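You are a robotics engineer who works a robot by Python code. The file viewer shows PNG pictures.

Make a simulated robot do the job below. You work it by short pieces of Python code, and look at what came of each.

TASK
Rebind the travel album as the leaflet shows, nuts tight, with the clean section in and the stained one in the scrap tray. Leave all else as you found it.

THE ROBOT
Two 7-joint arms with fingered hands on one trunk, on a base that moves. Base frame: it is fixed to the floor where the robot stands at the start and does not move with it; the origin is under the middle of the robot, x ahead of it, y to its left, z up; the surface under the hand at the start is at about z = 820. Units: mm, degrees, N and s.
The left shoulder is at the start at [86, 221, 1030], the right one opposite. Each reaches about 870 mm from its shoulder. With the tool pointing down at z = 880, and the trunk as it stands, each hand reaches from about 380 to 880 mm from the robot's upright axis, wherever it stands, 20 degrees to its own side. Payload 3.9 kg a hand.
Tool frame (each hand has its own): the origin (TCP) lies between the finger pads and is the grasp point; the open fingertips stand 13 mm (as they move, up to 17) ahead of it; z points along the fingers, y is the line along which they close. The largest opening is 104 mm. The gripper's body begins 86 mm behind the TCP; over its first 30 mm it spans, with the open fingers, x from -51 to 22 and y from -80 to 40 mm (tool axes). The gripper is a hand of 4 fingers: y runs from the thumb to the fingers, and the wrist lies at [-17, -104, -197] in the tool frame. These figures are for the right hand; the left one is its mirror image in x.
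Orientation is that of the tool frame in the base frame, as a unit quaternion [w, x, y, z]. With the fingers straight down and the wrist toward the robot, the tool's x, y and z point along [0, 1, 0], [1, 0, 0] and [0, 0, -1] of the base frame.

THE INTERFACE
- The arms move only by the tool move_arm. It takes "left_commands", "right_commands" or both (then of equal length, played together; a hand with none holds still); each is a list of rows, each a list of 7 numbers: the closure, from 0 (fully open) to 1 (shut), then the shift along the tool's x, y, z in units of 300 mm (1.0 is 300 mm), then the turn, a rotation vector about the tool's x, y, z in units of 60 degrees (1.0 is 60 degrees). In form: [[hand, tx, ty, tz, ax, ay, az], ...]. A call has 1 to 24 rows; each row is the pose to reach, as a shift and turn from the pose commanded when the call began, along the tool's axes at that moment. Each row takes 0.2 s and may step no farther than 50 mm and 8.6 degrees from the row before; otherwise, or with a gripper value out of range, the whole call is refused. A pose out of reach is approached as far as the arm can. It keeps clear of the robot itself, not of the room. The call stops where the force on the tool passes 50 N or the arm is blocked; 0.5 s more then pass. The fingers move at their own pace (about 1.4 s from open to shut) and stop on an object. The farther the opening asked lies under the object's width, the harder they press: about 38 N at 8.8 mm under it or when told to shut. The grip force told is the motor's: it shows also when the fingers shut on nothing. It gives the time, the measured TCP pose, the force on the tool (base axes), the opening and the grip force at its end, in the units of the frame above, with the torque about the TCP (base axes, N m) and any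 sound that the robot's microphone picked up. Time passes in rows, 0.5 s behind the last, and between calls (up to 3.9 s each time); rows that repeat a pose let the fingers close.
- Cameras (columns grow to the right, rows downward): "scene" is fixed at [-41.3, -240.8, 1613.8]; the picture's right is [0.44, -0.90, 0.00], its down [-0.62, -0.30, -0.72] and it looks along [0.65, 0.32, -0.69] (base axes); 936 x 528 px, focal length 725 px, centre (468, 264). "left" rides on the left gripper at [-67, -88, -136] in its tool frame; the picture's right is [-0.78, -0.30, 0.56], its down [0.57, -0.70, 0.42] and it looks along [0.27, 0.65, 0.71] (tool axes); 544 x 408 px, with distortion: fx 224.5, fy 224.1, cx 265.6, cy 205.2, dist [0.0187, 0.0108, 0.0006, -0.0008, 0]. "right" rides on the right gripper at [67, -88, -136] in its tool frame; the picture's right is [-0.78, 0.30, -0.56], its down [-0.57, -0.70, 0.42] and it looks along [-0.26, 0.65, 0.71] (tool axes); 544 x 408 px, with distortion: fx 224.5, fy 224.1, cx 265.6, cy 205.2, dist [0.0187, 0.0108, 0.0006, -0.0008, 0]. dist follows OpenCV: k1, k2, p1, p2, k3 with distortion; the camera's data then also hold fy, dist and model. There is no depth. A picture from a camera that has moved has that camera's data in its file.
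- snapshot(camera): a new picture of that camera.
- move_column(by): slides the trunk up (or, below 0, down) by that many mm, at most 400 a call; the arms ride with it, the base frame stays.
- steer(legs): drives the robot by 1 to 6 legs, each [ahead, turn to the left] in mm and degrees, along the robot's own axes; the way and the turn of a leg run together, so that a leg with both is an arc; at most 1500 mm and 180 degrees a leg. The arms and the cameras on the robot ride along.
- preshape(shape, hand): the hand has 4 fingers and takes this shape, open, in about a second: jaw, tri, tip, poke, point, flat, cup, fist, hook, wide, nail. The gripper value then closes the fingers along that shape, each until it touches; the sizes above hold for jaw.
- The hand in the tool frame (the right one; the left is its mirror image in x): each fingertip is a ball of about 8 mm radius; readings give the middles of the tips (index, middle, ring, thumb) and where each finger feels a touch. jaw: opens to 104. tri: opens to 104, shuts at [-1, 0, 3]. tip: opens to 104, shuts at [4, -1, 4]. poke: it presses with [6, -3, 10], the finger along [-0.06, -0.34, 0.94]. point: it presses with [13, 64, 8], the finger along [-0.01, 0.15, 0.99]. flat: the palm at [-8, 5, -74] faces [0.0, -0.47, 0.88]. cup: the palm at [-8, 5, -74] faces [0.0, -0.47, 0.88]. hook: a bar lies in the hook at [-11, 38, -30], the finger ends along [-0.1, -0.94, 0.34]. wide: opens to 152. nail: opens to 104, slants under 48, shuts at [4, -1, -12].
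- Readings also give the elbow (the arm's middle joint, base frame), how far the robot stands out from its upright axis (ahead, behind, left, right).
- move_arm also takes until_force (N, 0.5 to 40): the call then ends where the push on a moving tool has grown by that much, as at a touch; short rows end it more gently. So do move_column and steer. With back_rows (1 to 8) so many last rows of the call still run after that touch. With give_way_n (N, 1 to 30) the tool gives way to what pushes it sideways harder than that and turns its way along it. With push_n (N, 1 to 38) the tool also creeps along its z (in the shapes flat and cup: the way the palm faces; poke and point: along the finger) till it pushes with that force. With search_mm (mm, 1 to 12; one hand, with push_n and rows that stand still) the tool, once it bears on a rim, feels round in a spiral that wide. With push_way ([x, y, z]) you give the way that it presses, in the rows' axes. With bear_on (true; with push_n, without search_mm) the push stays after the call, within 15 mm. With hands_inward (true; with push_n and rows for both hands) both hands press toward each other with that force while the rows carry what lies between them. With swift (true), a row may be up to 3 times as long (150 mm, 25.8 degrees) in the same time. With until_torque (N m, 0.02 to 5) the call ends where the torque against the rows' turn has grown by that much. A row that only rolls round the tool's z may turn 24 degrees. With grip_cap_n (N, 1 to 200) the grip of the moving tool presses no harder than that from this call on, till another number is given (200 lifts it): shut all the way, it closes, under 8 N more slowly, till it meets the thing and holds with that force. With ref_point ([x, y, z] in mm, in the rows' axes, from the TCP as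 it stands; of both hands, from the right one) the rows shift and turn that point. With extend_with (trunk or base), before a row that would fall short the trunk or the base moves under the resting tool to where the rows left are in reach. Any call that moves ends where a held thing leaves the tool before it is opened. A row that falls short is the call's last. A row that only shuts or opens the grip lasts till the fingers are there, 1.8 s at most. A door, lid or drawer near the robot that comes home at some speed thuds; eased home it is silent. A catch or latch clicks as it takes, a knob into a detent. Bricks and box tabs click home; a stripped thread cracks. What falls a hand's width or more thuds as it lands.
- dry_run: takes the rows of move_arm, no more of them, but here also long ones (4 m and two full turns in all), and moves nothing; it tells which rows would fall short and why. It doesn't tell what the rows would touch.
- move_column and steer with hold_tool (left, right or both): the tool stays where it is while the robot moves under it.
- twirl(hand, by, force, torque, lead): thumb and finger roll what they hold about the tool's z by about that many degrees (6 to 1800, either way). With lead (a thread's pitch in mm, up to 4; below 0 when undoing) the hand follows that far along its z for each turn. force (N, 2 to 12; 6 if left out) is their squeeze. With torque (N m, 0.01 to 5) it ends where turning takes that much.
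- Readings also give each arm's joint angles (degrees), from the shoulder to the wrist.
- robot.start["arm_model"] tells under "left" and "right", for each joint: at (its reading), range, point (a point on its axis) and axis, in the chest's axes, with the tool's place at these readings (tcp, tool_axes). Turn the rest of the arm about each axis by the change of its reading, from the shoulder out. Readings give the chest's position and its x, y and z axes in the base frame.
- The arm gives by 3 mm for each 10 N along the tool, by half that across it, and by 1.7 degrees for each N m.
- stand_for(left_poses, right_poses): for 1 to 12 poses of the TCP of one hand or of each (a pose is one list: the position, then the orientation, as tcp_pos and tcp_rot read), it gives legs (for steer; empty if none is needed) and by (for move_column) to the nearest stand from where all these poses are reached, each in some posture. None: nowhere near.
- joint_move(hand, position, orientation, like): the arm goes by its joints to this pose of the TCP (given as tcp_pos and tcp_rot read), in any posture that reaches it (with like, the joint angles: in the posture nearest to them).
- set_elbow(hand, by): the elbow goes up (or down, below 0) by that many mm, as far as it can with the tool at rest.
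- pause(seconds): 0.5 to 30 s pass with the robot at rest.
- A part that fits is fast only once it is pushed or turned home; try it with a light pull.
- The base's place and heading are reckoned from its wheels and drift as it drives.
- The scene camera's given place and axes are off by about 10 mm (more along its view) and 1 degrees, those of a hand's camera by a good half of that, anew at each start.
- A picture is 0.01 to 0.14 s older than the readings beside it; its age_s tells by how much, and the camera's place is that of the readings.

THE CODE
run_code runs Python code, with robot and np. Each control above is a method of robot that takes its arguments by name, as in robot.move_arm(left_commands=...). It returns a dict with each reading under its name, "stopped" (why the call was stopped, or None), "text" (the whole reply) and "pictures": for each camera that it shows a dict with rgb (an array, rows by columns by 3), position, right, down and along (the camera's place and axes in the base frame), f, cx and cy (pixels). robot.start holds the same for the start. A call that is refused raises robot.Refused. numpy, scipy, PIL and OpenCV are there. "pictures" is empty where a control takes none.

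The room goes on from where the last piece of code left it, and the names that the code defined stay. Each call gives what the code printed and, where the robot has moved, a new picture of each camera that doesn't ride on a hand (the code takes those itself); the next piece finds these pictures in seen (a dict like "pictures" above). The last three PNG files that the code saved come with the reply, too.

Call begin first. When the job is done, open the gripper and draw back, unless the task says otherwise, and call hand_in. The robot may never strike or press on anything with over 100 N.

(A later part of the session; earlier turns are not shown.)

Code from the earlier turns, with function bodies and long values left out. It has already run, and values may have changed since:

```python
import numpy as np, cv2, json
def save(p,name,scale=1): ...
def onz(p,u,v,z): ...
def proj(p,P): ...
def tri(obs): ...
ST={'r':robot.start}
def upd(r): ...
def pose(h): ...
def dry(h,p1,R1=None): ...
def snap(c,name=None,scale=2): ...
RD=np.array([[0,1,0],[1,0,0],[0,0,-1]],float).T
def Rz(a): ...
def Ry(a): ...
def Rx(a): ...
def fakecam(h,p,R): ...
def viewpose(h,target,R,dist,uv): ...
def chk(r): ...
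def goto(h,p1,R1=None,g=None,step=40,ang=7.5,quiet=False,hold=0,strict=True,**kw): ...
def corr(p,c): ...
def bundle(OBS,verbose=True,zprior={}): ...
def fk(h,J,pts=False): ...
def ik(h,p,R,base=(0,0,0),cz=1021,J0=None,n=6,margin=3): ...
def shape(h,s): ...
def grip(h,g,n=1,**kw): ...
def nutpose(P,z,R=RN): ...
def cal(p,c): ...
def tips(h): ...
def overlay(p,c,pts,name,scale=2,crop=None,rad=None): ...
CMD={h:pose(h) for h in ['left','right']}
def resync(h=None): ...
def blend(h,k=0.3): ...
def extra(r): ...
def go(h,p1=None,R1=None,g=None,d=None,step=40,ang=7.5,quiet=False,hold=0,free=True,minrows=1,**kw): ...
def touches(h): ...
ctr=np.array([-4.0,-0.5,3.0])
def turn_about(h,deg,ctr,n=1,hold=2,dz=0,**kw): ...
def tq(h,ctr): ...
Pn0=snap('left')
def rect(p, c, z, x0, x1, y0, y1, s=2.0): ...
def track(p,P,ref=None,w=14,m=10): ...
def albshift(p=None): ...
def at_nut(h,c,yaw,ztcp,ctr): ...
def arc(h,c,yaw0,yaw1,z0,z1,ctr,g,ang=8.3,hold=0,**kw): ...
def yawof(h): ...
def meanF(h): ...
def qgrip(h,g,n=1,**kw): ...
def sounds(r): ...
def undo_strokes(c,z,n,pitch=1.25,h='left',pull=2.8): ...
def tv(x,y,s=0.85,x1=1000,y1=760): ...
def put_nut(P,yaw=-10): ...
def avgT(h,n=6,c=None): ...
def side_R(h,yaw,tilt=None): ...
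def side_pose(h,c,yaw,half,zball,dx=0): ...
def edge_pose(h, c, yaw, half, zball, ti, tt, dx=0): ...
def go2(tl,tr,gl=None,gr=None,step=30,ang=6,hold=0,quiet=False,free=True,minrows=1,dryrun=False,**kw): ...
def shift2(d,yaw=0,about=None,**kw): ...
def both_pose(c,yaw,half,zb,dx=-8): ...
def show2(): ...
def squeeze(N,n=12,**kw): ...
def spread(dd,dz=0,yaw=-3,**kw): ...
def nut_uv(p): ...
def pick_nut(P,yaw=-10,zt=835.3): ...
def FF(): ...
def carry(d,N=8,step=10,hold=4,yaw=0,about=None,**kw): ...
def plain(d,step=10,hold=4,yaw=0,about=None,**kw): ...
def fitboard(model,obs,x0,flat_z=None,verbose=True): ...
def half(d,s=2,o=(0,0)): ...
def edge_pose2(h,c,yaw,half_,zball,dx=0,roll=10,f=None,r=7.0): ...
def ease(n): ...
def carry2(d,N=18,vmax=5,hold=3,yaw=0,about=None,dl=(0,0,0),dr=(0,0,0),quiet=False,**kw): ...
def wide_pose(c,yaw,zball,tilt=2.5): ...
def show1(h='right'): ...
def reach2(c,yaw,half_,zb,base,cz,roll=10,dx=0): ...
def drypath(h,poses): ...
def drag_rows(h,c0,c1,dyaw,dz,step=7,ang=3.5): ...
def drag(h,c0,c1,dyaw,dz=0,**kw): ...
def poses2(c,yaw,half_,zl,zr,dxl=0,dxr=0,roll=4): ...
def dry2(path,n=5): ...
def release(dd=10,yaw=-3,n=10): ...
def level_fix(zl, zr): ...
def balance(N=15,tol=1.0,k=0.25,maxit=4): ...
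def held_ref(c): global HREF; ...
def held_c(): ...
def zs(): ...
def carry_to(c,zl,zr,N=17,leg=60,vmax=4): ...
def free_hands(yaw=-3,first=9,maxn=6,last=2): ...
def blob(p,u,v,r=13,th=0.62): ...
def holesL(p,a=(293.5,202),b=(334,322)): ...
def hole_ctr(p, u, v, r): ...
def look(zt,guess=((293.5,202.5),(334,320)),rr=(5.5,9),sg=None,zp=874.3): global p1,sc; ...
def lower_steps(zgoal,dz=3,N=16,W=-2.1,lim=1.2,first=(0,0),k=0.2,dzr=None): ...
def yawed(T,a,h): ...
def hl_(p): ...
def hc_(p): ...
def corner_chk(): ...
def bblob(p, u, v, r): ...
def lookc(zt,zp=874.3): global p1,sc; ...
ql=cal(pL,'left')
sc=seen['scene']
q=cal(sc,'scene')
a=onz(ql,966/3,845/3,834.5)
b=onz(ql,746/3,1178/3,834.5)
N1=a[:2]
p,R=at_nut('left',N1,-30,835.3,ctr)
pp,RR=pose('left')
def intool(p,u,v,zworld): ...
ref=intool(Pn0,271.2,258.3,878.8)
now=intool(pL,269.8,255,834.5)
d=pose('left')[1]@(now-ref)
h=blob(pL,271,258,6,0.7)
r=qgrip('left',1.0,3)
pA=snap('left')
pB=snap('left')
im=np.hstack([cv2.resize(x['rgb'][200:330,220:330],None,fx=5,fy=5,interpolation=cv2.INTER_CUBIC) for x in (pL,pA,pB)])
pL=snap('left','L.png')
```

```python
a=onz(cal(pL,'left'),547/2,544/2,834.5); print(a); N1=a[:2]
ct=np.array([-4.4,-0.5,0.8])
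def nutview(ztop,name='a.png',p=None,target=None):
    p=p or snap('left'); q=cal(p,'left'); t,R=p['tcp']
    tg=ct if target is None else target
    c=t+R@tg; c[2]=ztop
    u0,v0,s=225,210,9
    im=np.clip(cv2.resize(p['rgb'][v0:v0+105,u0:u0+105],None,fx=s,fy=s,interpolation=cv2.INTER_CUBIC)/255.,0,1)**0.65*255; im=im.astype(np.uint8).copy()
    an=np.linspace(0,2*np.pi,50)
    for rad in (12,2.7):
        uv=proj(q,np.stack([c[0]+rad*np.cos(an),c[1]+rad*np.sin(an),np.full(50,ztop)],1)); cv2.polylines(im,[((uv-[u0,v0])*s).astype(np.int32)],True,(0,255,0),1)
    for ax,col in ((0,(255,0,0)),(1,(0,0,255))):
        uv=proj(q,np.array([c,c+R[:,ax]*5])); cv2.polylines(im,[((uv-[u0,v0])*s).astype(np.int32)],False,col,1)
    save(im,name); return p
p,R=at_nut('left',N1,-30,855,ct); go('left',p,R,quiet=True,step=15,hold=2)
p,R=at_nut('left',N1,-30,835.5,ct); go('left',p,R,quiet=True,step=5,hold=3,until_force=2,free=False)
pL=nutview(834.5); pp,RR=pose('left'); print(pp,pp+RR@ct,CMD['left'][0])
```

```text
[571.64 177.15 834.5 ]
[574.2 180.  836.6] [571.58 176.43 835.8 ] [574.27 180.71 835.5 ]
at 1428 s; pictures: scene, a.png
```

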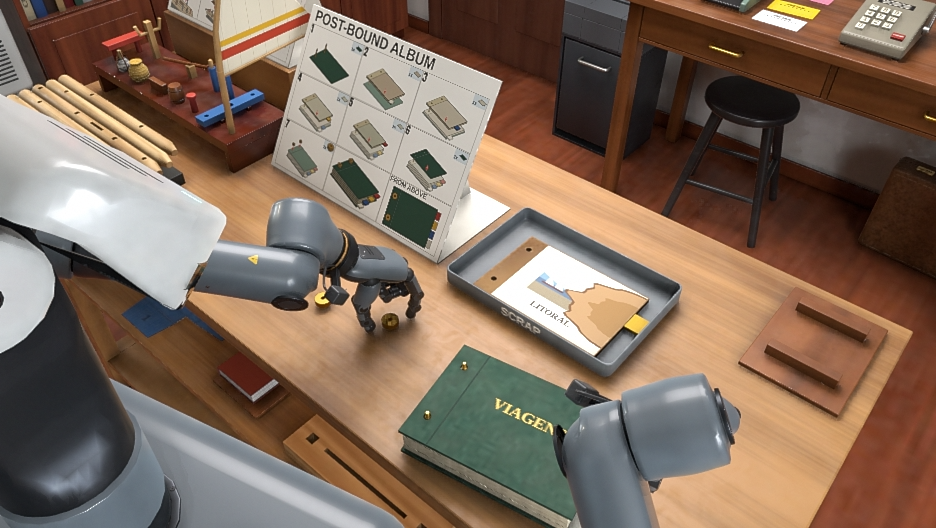

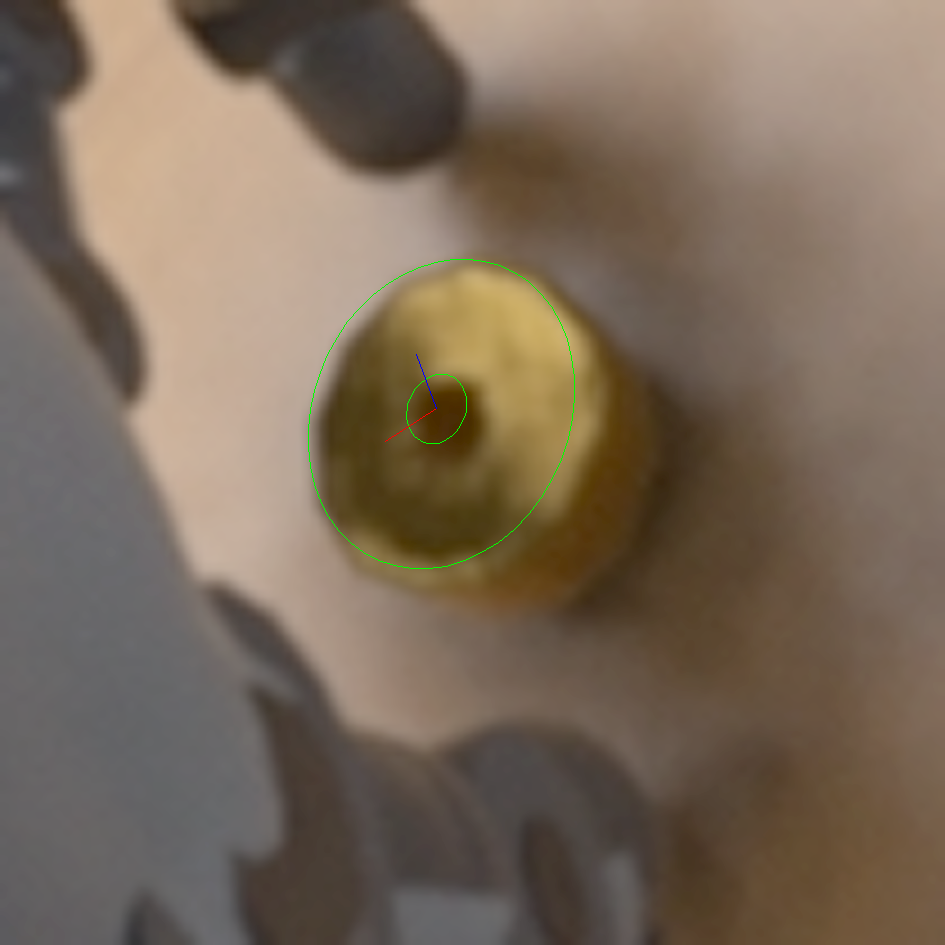

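```python
go('left',d=[0,0,-1.3],quiet=True,free=False,hold=3,g=0.65)
qgrip('left',0.65,2)
pL=nutview(834.5); pp,RR=pose('left'); print(pp,pp+RR@ct,ST['r']['left_fingertips'],ST['r']['left_grip_width'])
```

```text
[574.4 179.2 834.9] [571.78 175.63 834.1 ] [[-9.0, 25.4, 4.9], [11.0, -4.4, -46.0], [29.4, -6.5, -53.9], [0.6, -27.0, 2.5]] 36.8
at 1430 s; pictures: scene, a.png
```

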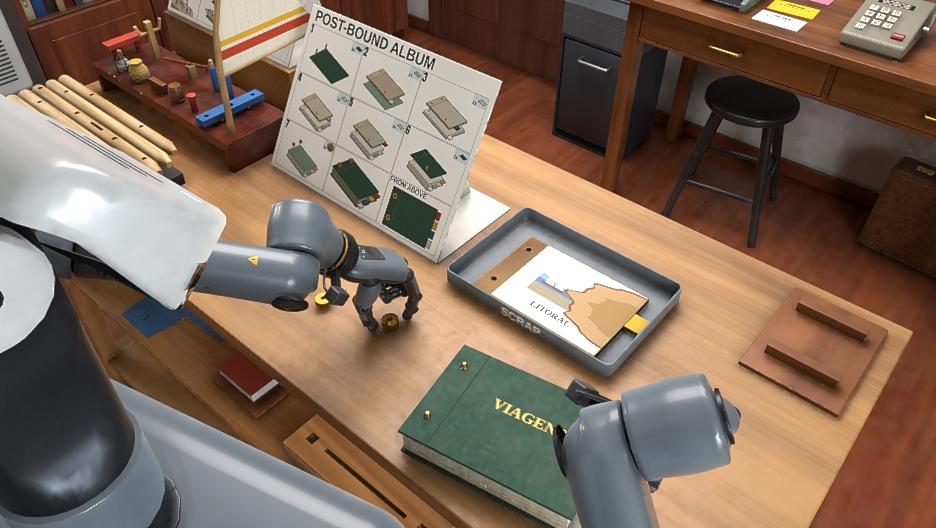

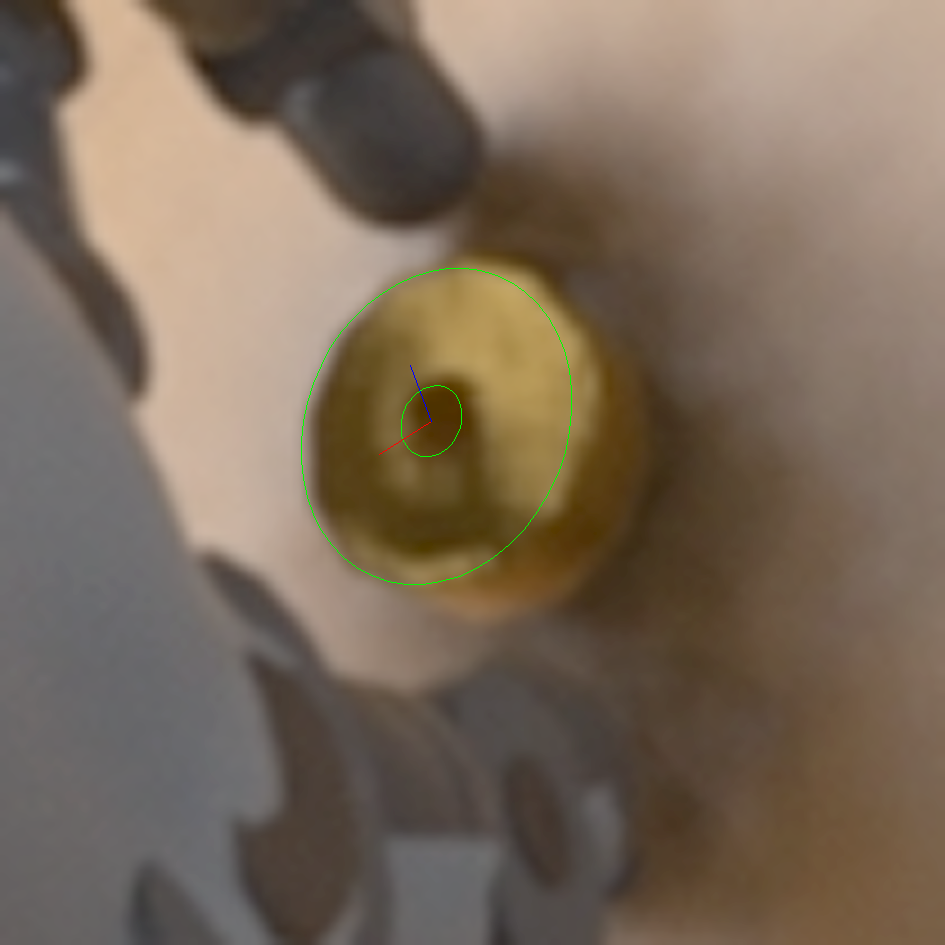

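```python
go('left',d=pose('left')[1]@np.array([-0.8,0,0]),quiet=True,free=False,hold=3)
pL=nutview(834.5); pp,RR=pose('left'); print(pp,pp+RR@ct)
```

```text
[574.4 179.2 834.9] [571.78 175.63 834.1 ]
at 1431 s; pictures: scene, a.png
```

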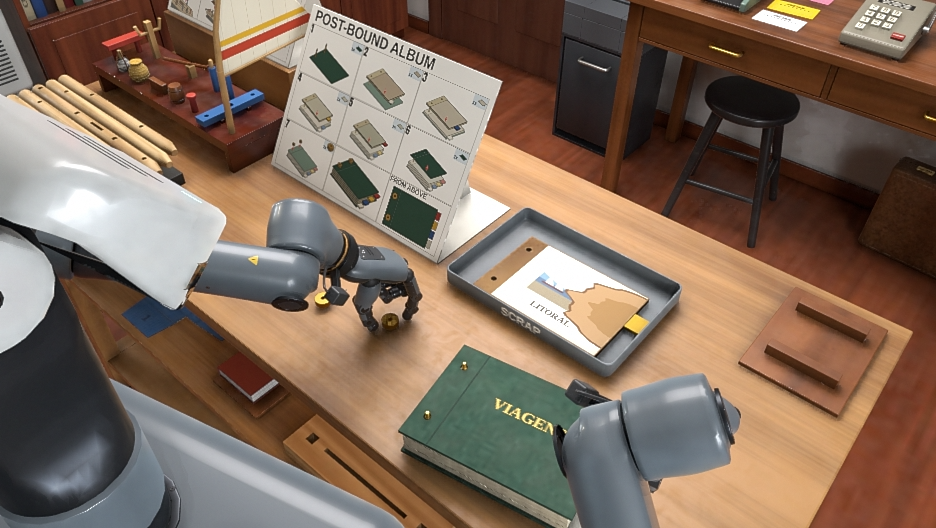

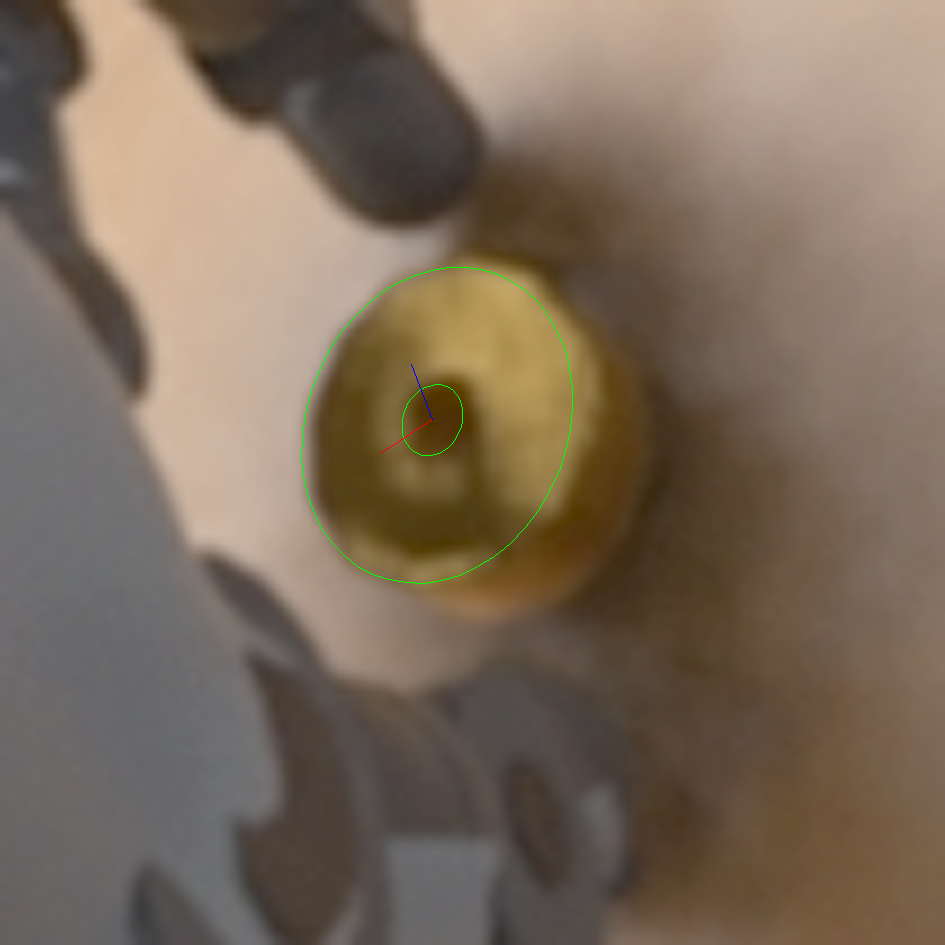

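```python
go('left',d=pose('left')[1]@np.array([-0.6,0,0]),quiet=True,free=False,hold=3)
pL=nutview(834.5); pp,RR=pose('left'); print(pp,pp+RR@ct)
```

```text
[573.2 180.1 834.2] [570.58 176.53 833.4 ]
at 1431 s; pictures: scene, a.png
```

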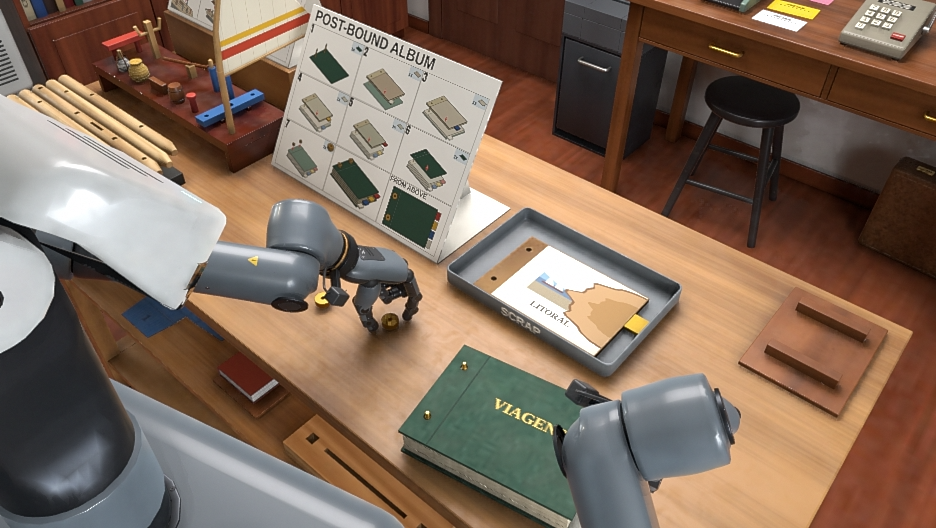

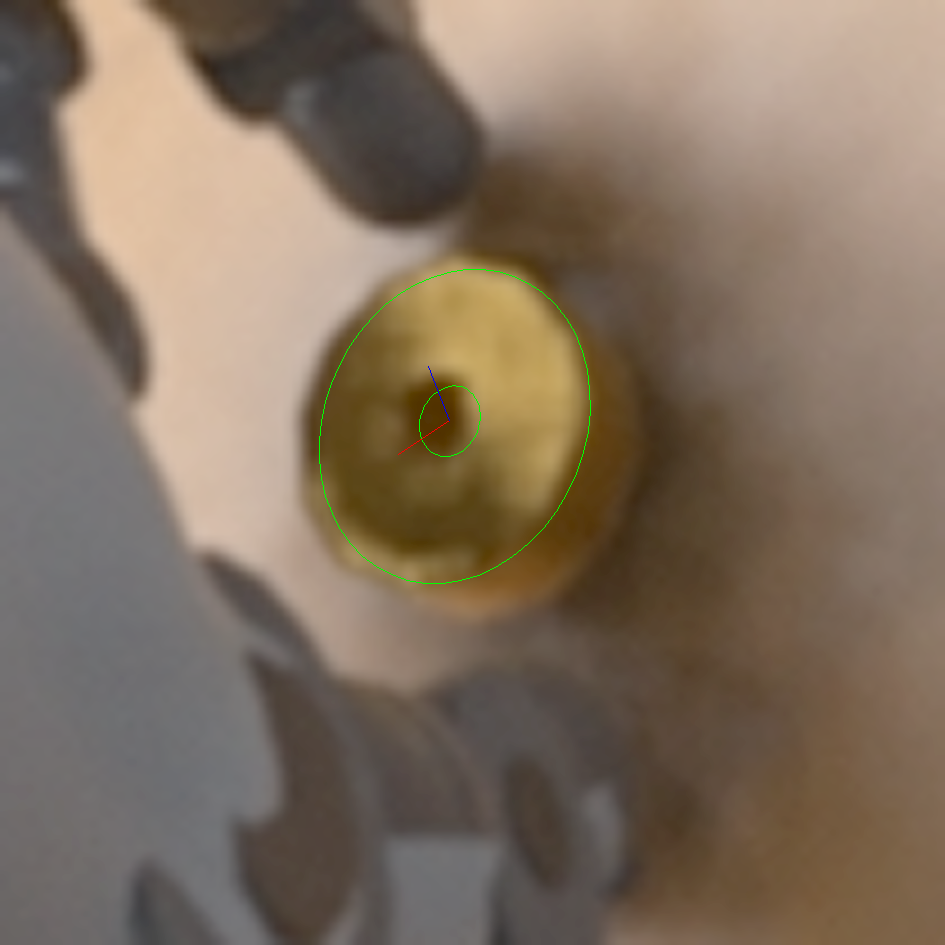

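```python
r=robot.snapshot(camera='left'); print([k for k in r.keys()]); p=r['pictures']['left']
r2=upd(robot.pause(seconds=0.5)); p2=snap('left'); t,R=pose('left')
for x in (p,p2): print(R.T@(np.array(x['position'])-t),R.T@np.array(x['right']),R.T@np.array(x['down']),R.T@np.array(x['along']))
for x in (Pn0,pL,pA,pB):
    t,R=x['tcp']; print(R.T@(np.array(x['position'])-t),np.round(R.T@np.array(x['along']),4).tolist())
```

```text
['stopped', 'text', 'taken', 'pictures']
[ -65.13  -88.79 -137.9 ] [-0.78 -0.3   0.56] [ 0.57 -0.7   0.42] [0.26 0.65 0.71]
[ -65.04  -88.84 -137.9 ] [-0.78 -0.3   0.56] [ 0.57 -0.7   0.42] [0.26 0.65 0.71]
[ -66.72  -89.62 -136.67] [0.2665, 0.6484, 0.7131]
[ -64.99  -88.75 -137.9 ] [0.2646, 0.6474, 0.7147]
[ -64.63  -88.72 -137.2 ] [0.2631, 0.6478, 0.7148]
[ -67.15  -88.9  -136.  ] [0.2663, 0.6473, 0.7143]
at 1432 s; pictures: scene
```

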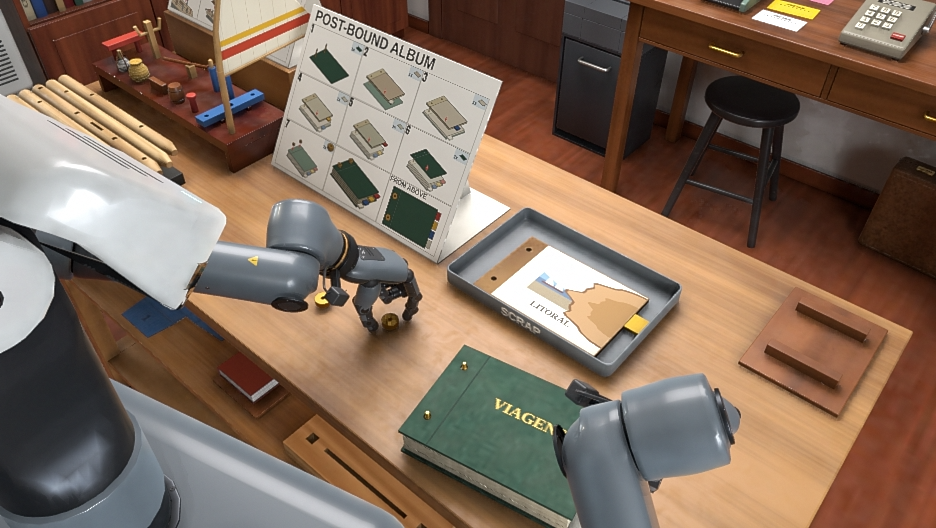

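```python
M_=np.array([-67,-88,-136.]); A_=np.array([[-0.78,-0.30,0.56],[0.57,-0.70,0.42],[0.2655,0.648,0.714]]).T
As=[]
for x in (Pn0,pL,pA,pB,p2):
    t,R=x['tcp']; As.append(R.T@np.array([x['right'],x['down'],x['along']]).T)
A_=np.mean(As,0); U,_,Vt=np.linalg.svd(A_); A_=U@Vt
def camtcp(p):
    A=np.array([p['right'],p['down'],p['along']]).T; U,_,Vt=np.linalg.svd(A); R=U@Vt@A_.T
    return np.array(p['position'])-R@M_,R
def intool2(p,u,v,z):
    t,R=camtcp(p); return R.T@(onz(cal(p,'left'),u,v,z)-t)
print('ref',camtcp(Pn0)[0],Pn0['tcp'][0],intool2(Pn0,271.2,258.3,878.8))
print('now',camtcp(p2)[0],p2['tcp'][0],CMD['left'][0],intool2(p2,273.4,256.1,834.5))
print('fail',camtcp(pA)[0],pA['tcp'][0],intool2(pA,269.2,261.5,834.5),intool2(pA,270.3,259.7,834.5))
# where the finger balls project
for nm,x in (('now',p2),):
    t,R=camtcp(x); f=np.array(ST['r']['left_fingertips']); print(f[[0,3]],(proj(cal(x,'left'),f[[0,3]]@R.T+t)-[225,210])*9)
```

```text
ref [518.01  29.47 880.47] [518.3  27.9 879.6] [-3.24  0.95  1.66]
now [573.48 182.28 836.04] [573.3 180.2 834.2] [573.58 179.49 834.2 ] [-5.41  1.39  1.54]
fail [555.97 168.13 836.31] [555.5 166.  835.2] [-0.93 -0.2   1.81] [-2.17  0.51  1.81]
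[[ -9.   25.4   4.9]
 [  0.6 -27.    2.5]] [[399.6  164.01]
 [506.02 817.75]]
at 1432 s; pictures: none, as the robot has not moved
```

```python
qgrip('left',0.86,1,grip_cap_n=5); r=qgrip('left',0.86,3)
print('w',r['left_grip_width'],r['left_grip_force'],meanF('left'),r['left_fingertips'][0],r['left_fingertips'][3],touches('left'))
pA=snap('left')
qgrip('left',1.0,1,grip_cap_n=9); r=qgrip('left',1.0,3)
print('w',r['left_grip_width'],r['left_grip_force'],meanF('left'),r['left_fingertips'][0],r['left_fingertips'][3],touches('left'))
pB=snap('left')
im=np.hstack([cv2.resize(x['rgb'][210:315,225:330],None,fx=7,fy=7,interpolation=cv2.INTER_CUBIC) for x in (pA,pB)]); save((np.clip(im/255.,0,1)**0.65*255).astype(np.uint8),'a.png')
```

```text
w 20.3 5.3 [0.15 0.25 0.02] [-8.5, 14.1, 4.5] [1.0, -20.5, 2.2] [array([578.56, 169.15, 829.4 ]), None, None, array([561.74, 185.67, 830.9 ])]
w 20.4 9.0 [ 0.18 -0.17 -0.16] [-8.5, 14.1, 4.5] [1.4, -19.1, 2.6] [array([578.26, 169.43, 829.7 ]), None, None, array([562.15, 186.59, 831.2 ])]
at 1435 s; pictures: scene, a.png
```

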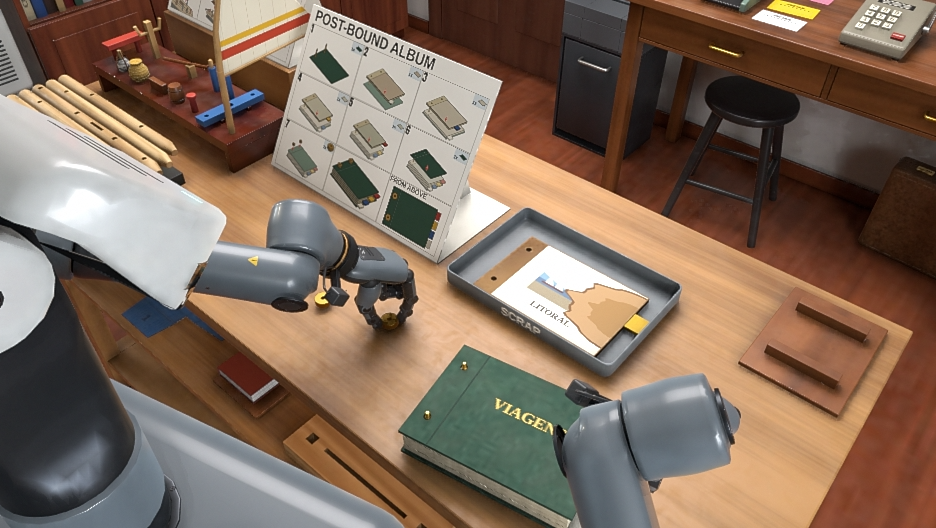

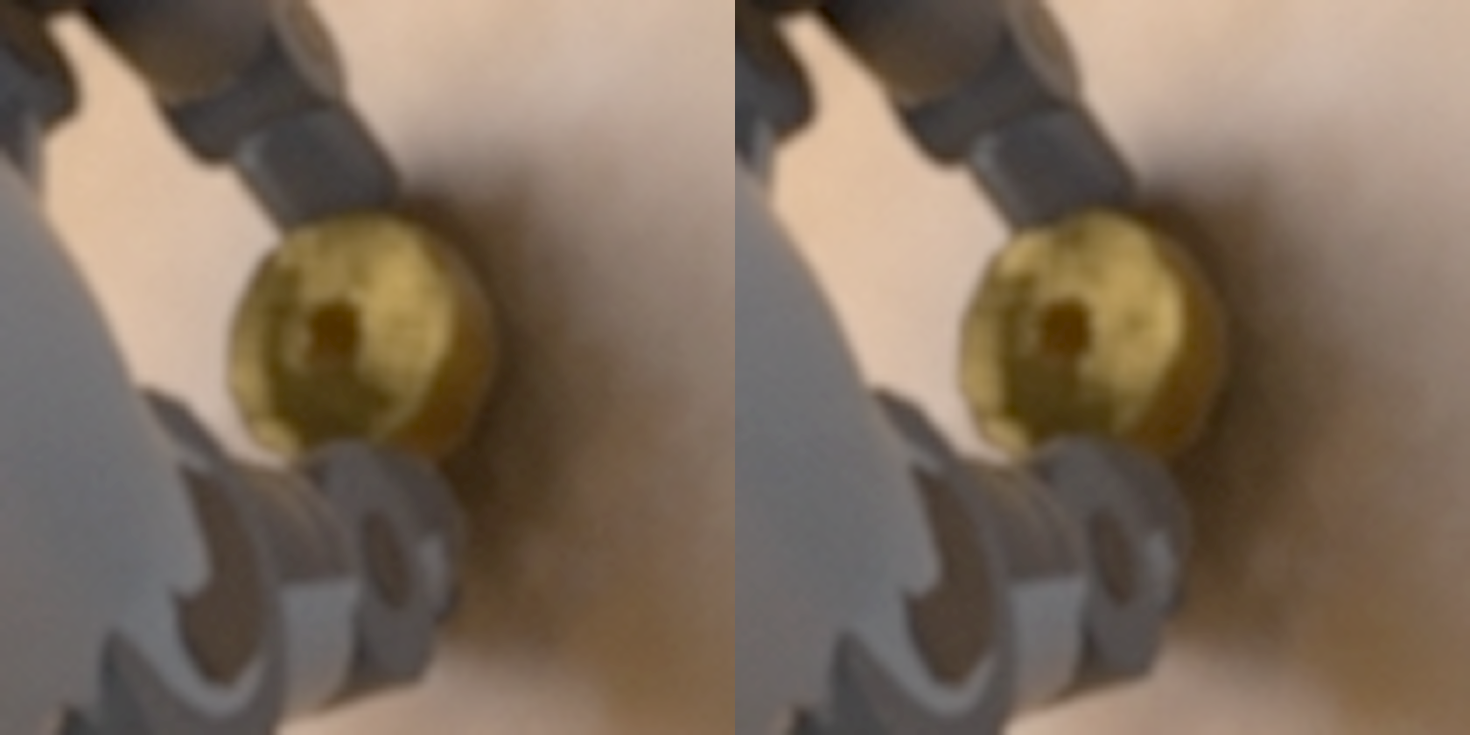

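```python
go('left',d=[0,0,25],quiet=True,step=6,free=False); pB=snap('left'); print(ST['r']['left_grip_width'])
go('left',d=[0,0,65],quiet=True,free=False)
Rr=Rz(70)@RD
dry('right',[455,-110,930],Rr)
drypath('left',[at_nut('left',[426,33.5],-40,915,ctr),at_nut('left',[426,33.5],-40,880,ctr),at_nut('left',[426,33.5],-85,880,ctr),at_nut('left',[426,33.5],-130,880,ctr)])
save(pB,'L.png',2)
```

```text
20.8
every row is in reach
right fingertips at the last pose, as now bent (base frame): [[456.0, -75.0, 925.0], [463.0, -117.0, 975.0], [480.0, -127.0, 983.0], [441.0, -145.0, 926.0]]
every row is in reach
left
at 1438 s; pictures: scene, L.png
```

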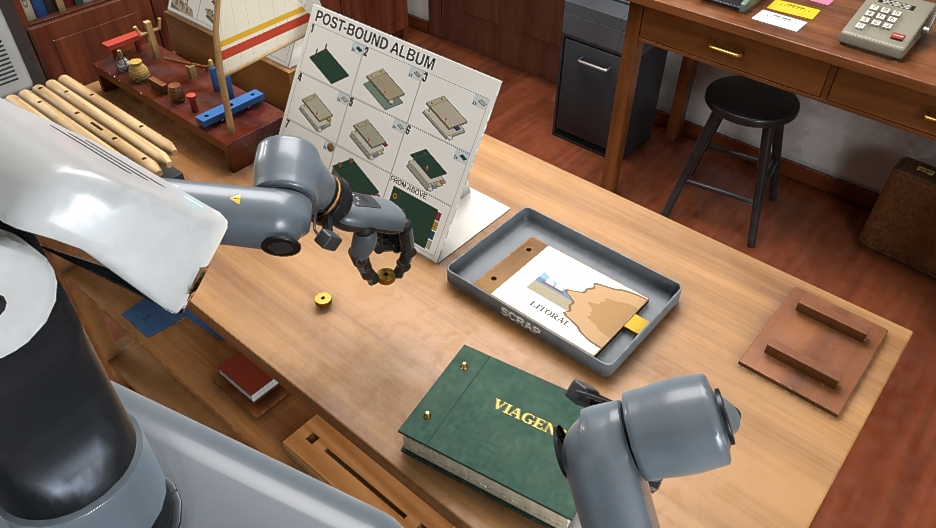

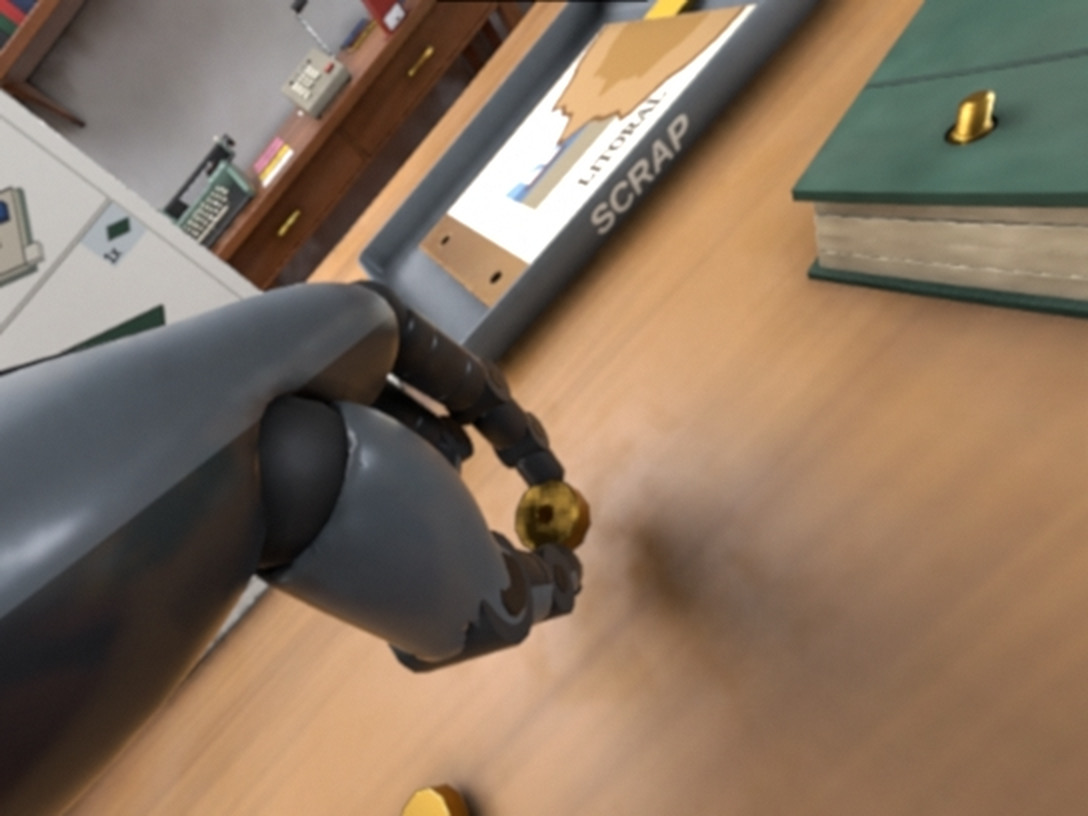

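```python
go('right',[455,-120,930],Rr,quiet=True,g=1.0,grip_cap_n=12,hold=2)
go('right',[455,-115,888],Rr,quiet=True,step=15)
r=go('right',[455,-115,874],Rr,quiet=True,step=1.5,until_force=3)
r=qgrip('right',1.0,8,push_n=10,bear_on=True); resync('right'); extra(r); show1('right')
p,R=at_nut('left',[426,33.5],-40,915,ctr)
go('left',[p[0]+20,p[1]+20,925],R,quiet=True,step=25,free=False)
go('left',p,R,quiet=True,step=10,hold=3,free=False)
pL=snap('left','L.png'); show1('left'); print(meanF('right'))
```

```text
right pos [455.1, -115.6, 878.5] rot [-0.001, 0.172, 0.985, 0.0] F [0.2, 0.7, 0.8] T [-0.02, -0.01, 0.01] w 0.0 gf 12.0 J [10.0, 35.7, -19.3, 128.3, 58.7, -84.2, -23.4]
STOPPED: stopped in row 9 (right hand): the force on the tool changed by as much as was asked; the commanded pose now lies on the row's line, as far along as the tool got
  > left_touch: [[-6.4, 9.5, 3.4], -, -, [-1.3, -12.7, 3.8]]
  > stopped in row 9 (right hand): the force on the tool changed by as much as was asked; the commanded pose now lies on the row's line, as far along as the tool got
  > left_mean force: [0.06, -0.1, -0.17]
  > left_touch: [[-6.9, 9.8, 4.3], -, -, [-1.1, -12.6, 3.0]]
  > right_mean force: [-0.47, -0.74, 9.11]
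  > right_still pressing with: 10
  > right_touch: [-, -, -, [1.0, -7.3, 9.0]]
[[ 448.51 -113.35  875.34]
 [ 464.47 -122.97  926.1 ]
 [ 481.1  -132.33  934.65]
 [ 455.22 -123.57  875.13]] F [-0.47 -0.74  9.11] T [-0.12, 0.01, -0.01] w 0.0 12.2
touch [None, None, None, array([ 451.93, -121.95,  869.3 ])]
[[435.89  21.34 910.6 ]
 [435.79  46.29 971.22]
 [445.96  63.31 979.55]
 [416.67  50.14 912.39]] F [ 0.18 -0.2  -0.45] T [-0.02, 0.01, 0.01] w 18.4 8.7
touch [array([434.05,  25.22, 911.6 ]), None, None, array([420.33,  45.  , 911.59])]
[-2.06 -1.4  10.78]
at 1451 s; pictures: scene, L.png
```

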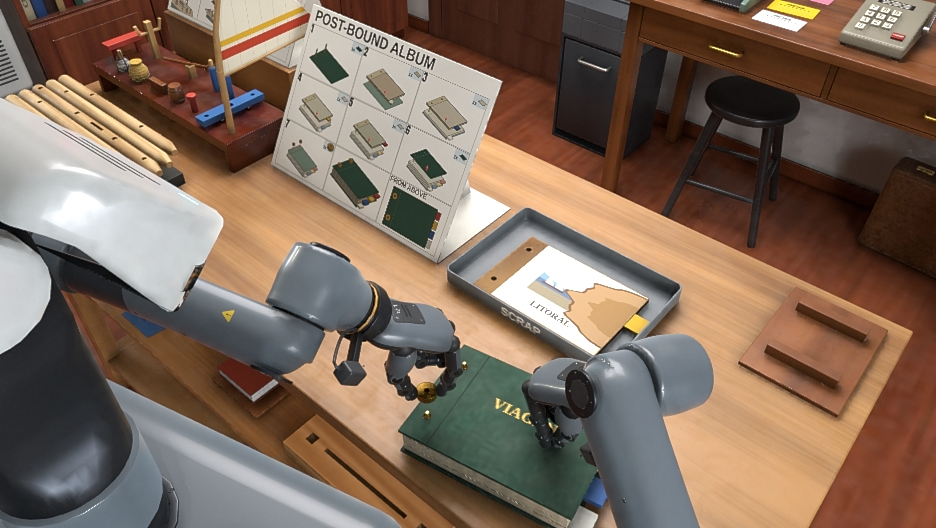

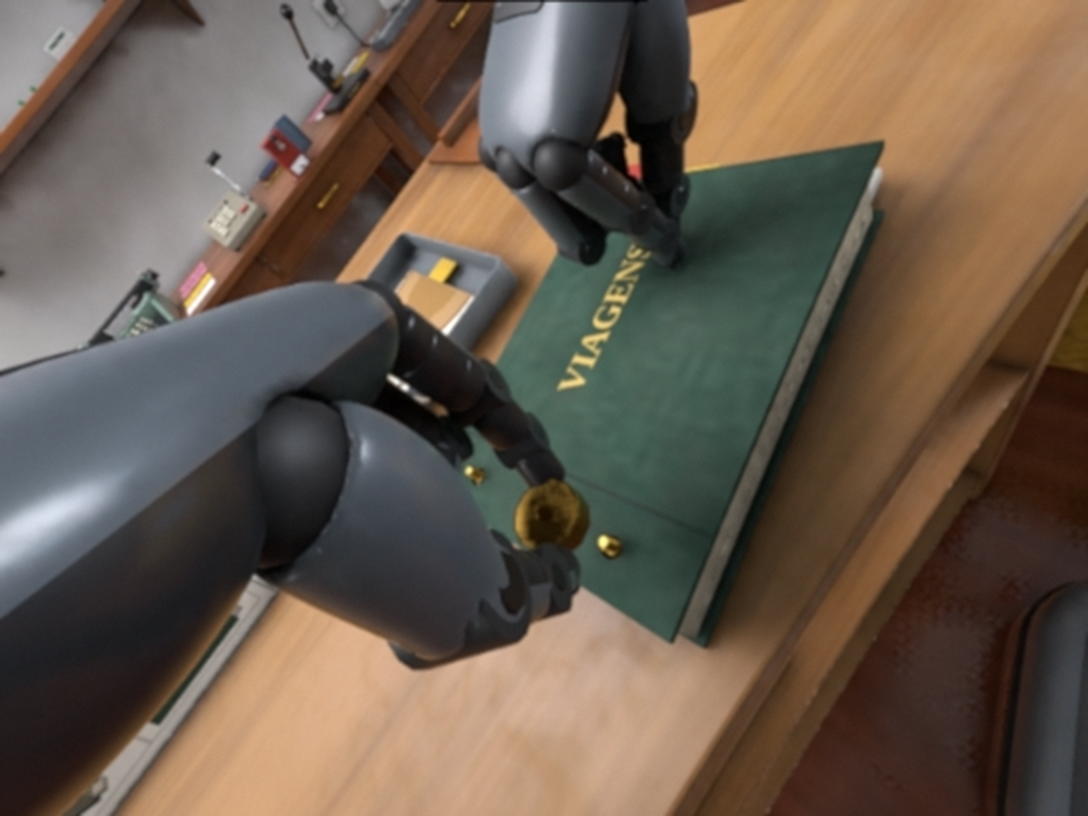

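```python
sc=seen['scene']
def zoom(p,u0,v0,w,h,s,g=0.65):
    return (np.clip(cv2.resize(p['rgb'][v0:v0+h,u0:u0+w],None,fx=s,fy=s,interpolation=cv2.INTER_CUBIC)/255.,0,1)**g*255).astype(np.uint8).copy()
def circ(im,q,c,rad,o,s,col=(0,255,0),R=np.eye(3)):
    an=np.linspace(0,2*np.pi,50); P=np.array(c)+np.stack([rad*np.cos(an),rad*np.sin(an),0*an],1)@R.T
    cv2.polylines(im,[((proj(q,P)-o)*s).astype(np.int32)],True,col,1)
t,R=camtcp(pL); ql=cal(pL,'left'); print(t,pose('left')[0],CMD['left'][0])
ntop=onz(ql,272.2,257,t[2]-1.5); print('nut top',ntop,R.T@(ntop-t))
im=zoom(pL,245,230,80,60,14)
circ(im,ql,ntop,12,(245,230),14); circ(im,ql,ntop,2.7,(245,230),14); circ(im,ql,ntop-[0,0,13.6],12,(245,230),14,(255,0,0))
circ(im,ql,[ntop[0],ntop[1],874.3],2.3,(245,230),14,(0,0,255)); circ(im,ql,[ntop[0],ntop[1],865.2],5,(245,230),14,(0,0,255))
save(im,'a.png')
im=zoom(sc,405,372,46,54,16); save(im,'b.png')
```

```text
[429.78  39.59 916.79] [430.5  36.9 915.1] [428.95  36.24 915.  ]
nut top [427.97  35.43 915.29] [-4.36  1.28  1.48]
at 1451 s; pictures: a.png, b.png
```

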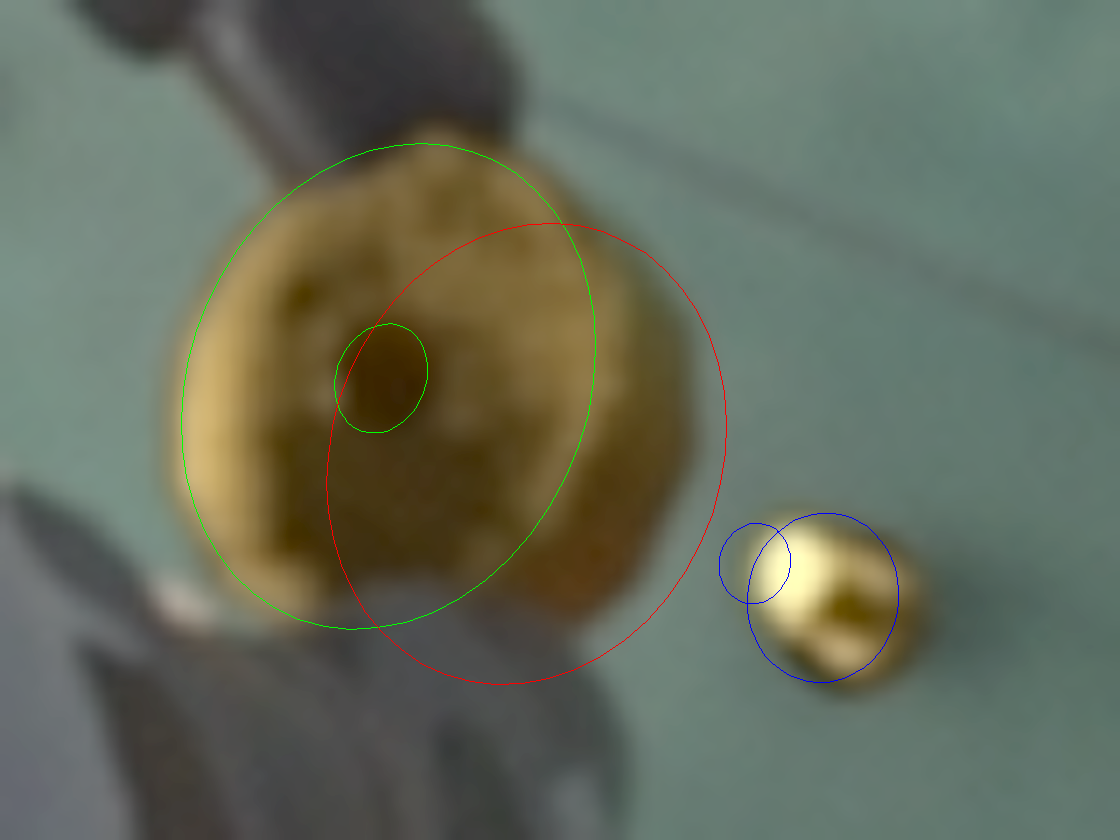

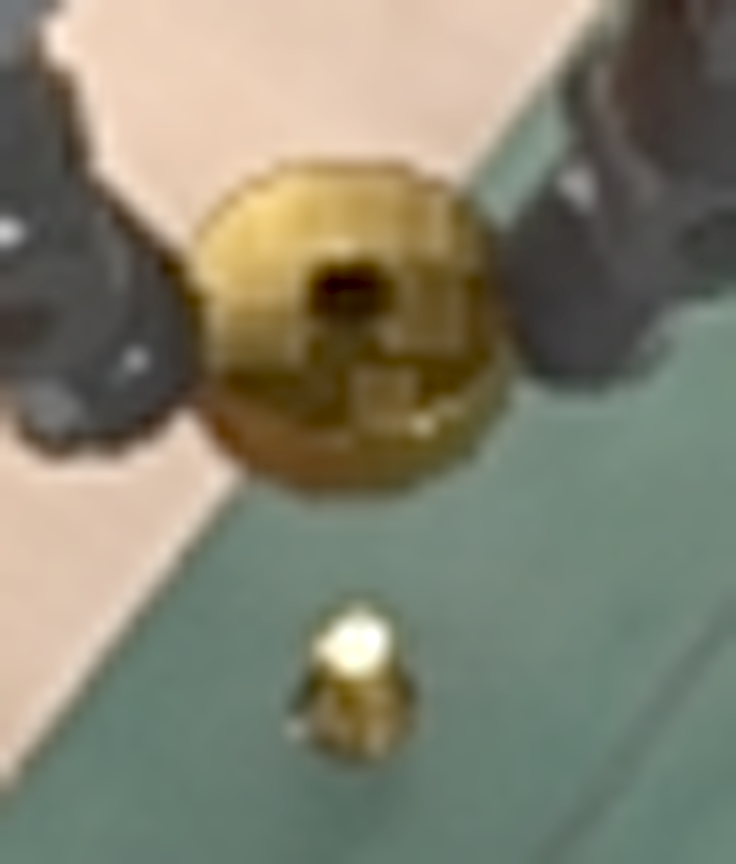

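```python
q=cal(sc,'scene')
pt=onz(ql,245+793/14,230+565/14,874.3); pb=onz(ql,245+848/14,230+608/14,865.2); print('left cam: tip',pt,'base',pb,'nut',ntop,'d',pt-ntop)
sn=onz(q,405+348/16,372+292/16,ntop[2]); st=onz(q,405+356/16,372+643/16,874.3); print('scene: nut',sn,'tip',st,'d',st-sn)
print(tri([(ql,272.2,257),(q,405+348/16,372+292/16)]),tri([(ql,245+793/14,230+565/14),(q,405+356/16,372+643/16)]))
```

```text
left cam: tip [425.63  34.63 874.3 ] base [426.12  35.41 865.2 ] nut [427.97  35.43 915.29] d [ -2.34  -0.8  -40.99]
scene: nut [426.44  33.28 915.29] tip [424.05  32.9  874.3 ] d [ -2.39  -0.38 -40.99]
(array([430.03,  35.21, 911.16]), array([0.8, 0.8])) (array([427.45,  34.61, 869.77]), array([0.5, 0.5]))
at 1451 s; pictures: none, as the robot has not moved
```

```python
def nutcheck(hole=(272.2,257),sguess=None):
    global pL,sc,ql,q,ntop
    pL=snap('left'); sc=snap('scene'); ql=cal(pL,'left'); q=cal(sc,'scene'); t,R=camtcp(pL)
    ntop=onz(ql,*hole,t[2]-1.5); print('nut top',ntop,'tcp',pose('left')[0],'cmd',CMD['left'][0])
    im=zoom(pL,245,230,80,60,12)
    circ(im,ql,ntop,2.7,(245,230),12); circ(im,ql,[ntop[0],ntop[1],874.3],2.3,(245,230),12,(0,0,255)); circ(im,ql,[ntop[0],ntop[1],865.2],5,(245,230),12,(0,0,255))
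    s0=ntop+[-1.5,-2.1,0]; u,v=proj(q,s0)[0]; o=(int(u)-20,int(v)-15)
    im2=zoom(sc,*o,40,45,16); circ(im2,q,s0,2.7,o,16); circ(im2,q,[s0[0],s0[1],874.3],2.3,o,16,(0,0,255)); circ(im2,q,[s0[0],s0[1],865.2],5,o,16,(0,0,255))
    save(np.hstack([im,im2]),'a.png'); return o
go('left',d=[-2.3,-0.5,-10],quiet=True,step=3,hold=4,free=False)
o=nutcheck()
```

```text
nut top [425.88  32.16 903.81] tcp [428.1  35.7 904.4] cmd [426.65  35.74 905.  ]
at 1455 s; pictures: scene, a.png
```

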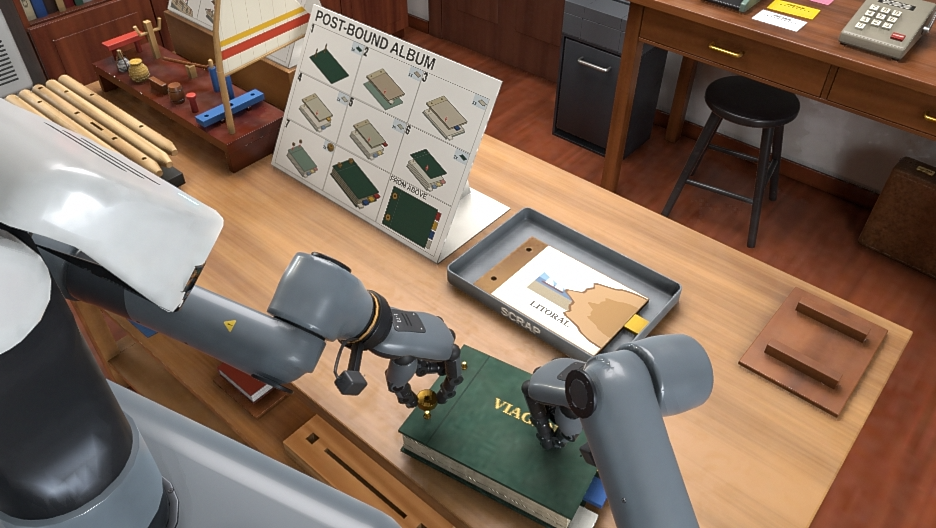

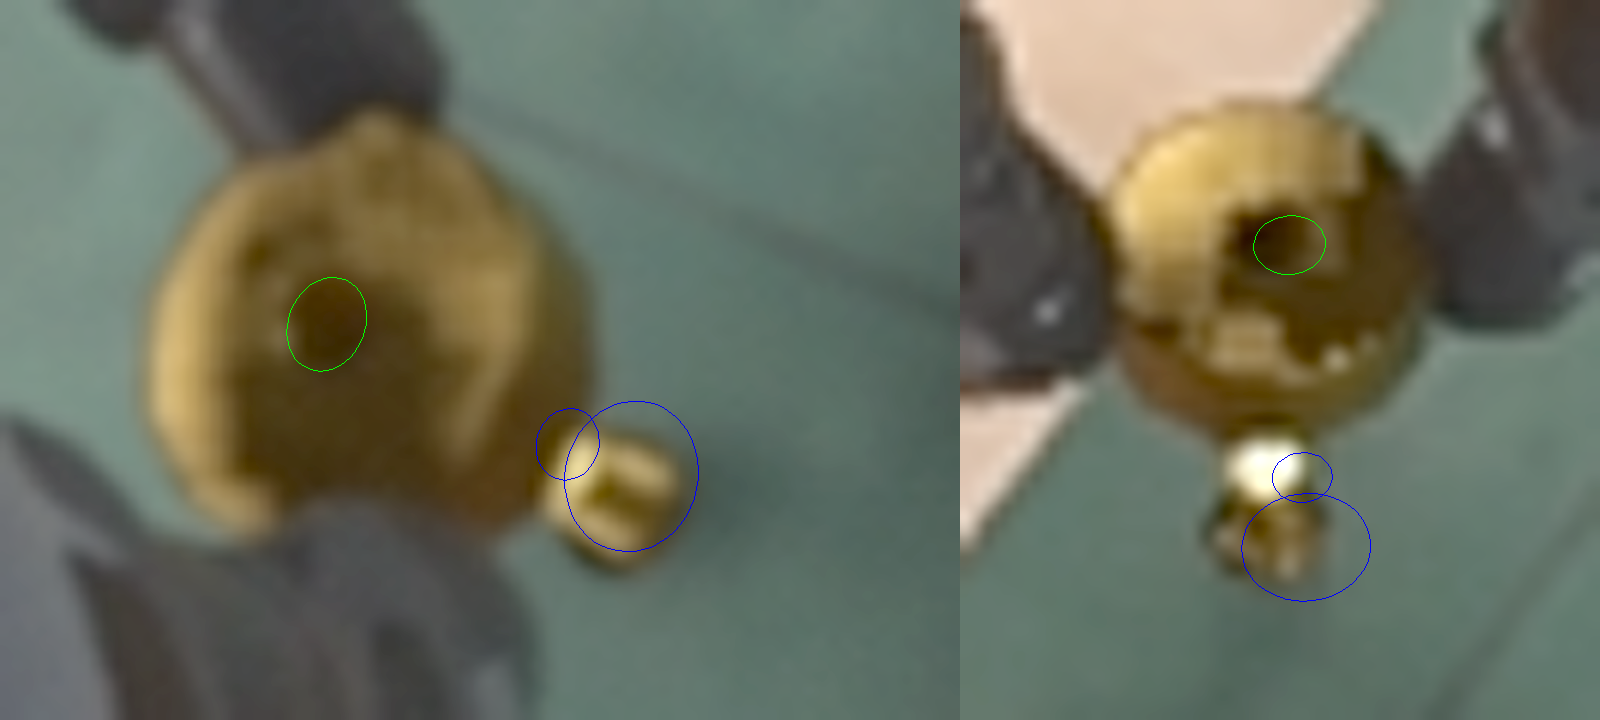

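```python
go('left',d=[0.4,1.4,-12],quiet=True,step=3,hold=3,free=False)
o=nutcheck(); C0=CMD['left']
r=go('left',d=[0,0,-11],quiet=True,step=0.7,until_force=1.5,free=False)
r=qgrip('left',1.0,3); show1('left'); print(sounds(r)); pC=snap('left'); print(camtcp(pC)[0]); save(zoom(pC,225,210,105,105,8),'b.png')
```

```text
nut top [425.52  32.07 892.57] tcp [427.9  37.2 894. ] cmd [427.05  37.14 893.  ]
left pos [428.7, 37.3, 883.1] rot [-0.001, 0.906, 0.423, 0.001] F [2.0, 0.9, -0.9] T [-0.01, -0.06, -0.01] w 17.8 gf 9.2 J [49.3, 65.2, -76.4, 138.8, 29.7, -56.9, 57.1]
STOPPED: stopped in row 14 (left hand): the force on the tool changed by as much as was asked; the commanded pose now lies on the row's line, as far along as the tool got
  > left_touch: [[-7.1, 10.0, 3.6], -, -, [-1.4, -12.9, 2.9]]
  > right_still pressing with: 10
  > right_touch: [-, -, -, [0.2, -4.9, 6.8]]
  > stopped in row 14 (left hand): the force on the tool changed by as much as was asked; the commanded pose now lies on the row's line, as far along as the tool got
[[434.01  21.64 878.53]
 [433.84  46.69 939.11]
 [443.98  63.74 947.42]
 [413.82  49.13 879.85]] F [ 1.85  0.16 -1.11] T [-0.04, -0.04, 0.02] w 18.3 9.3
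touch [array([432.07,  25.72, 878.92]), None, None, array([417.5 ,  45.41, 879.06])]
[]
[428.07  37.73 885.3 ]
at 1462 s; pictures: scene, a.png, b.png
```

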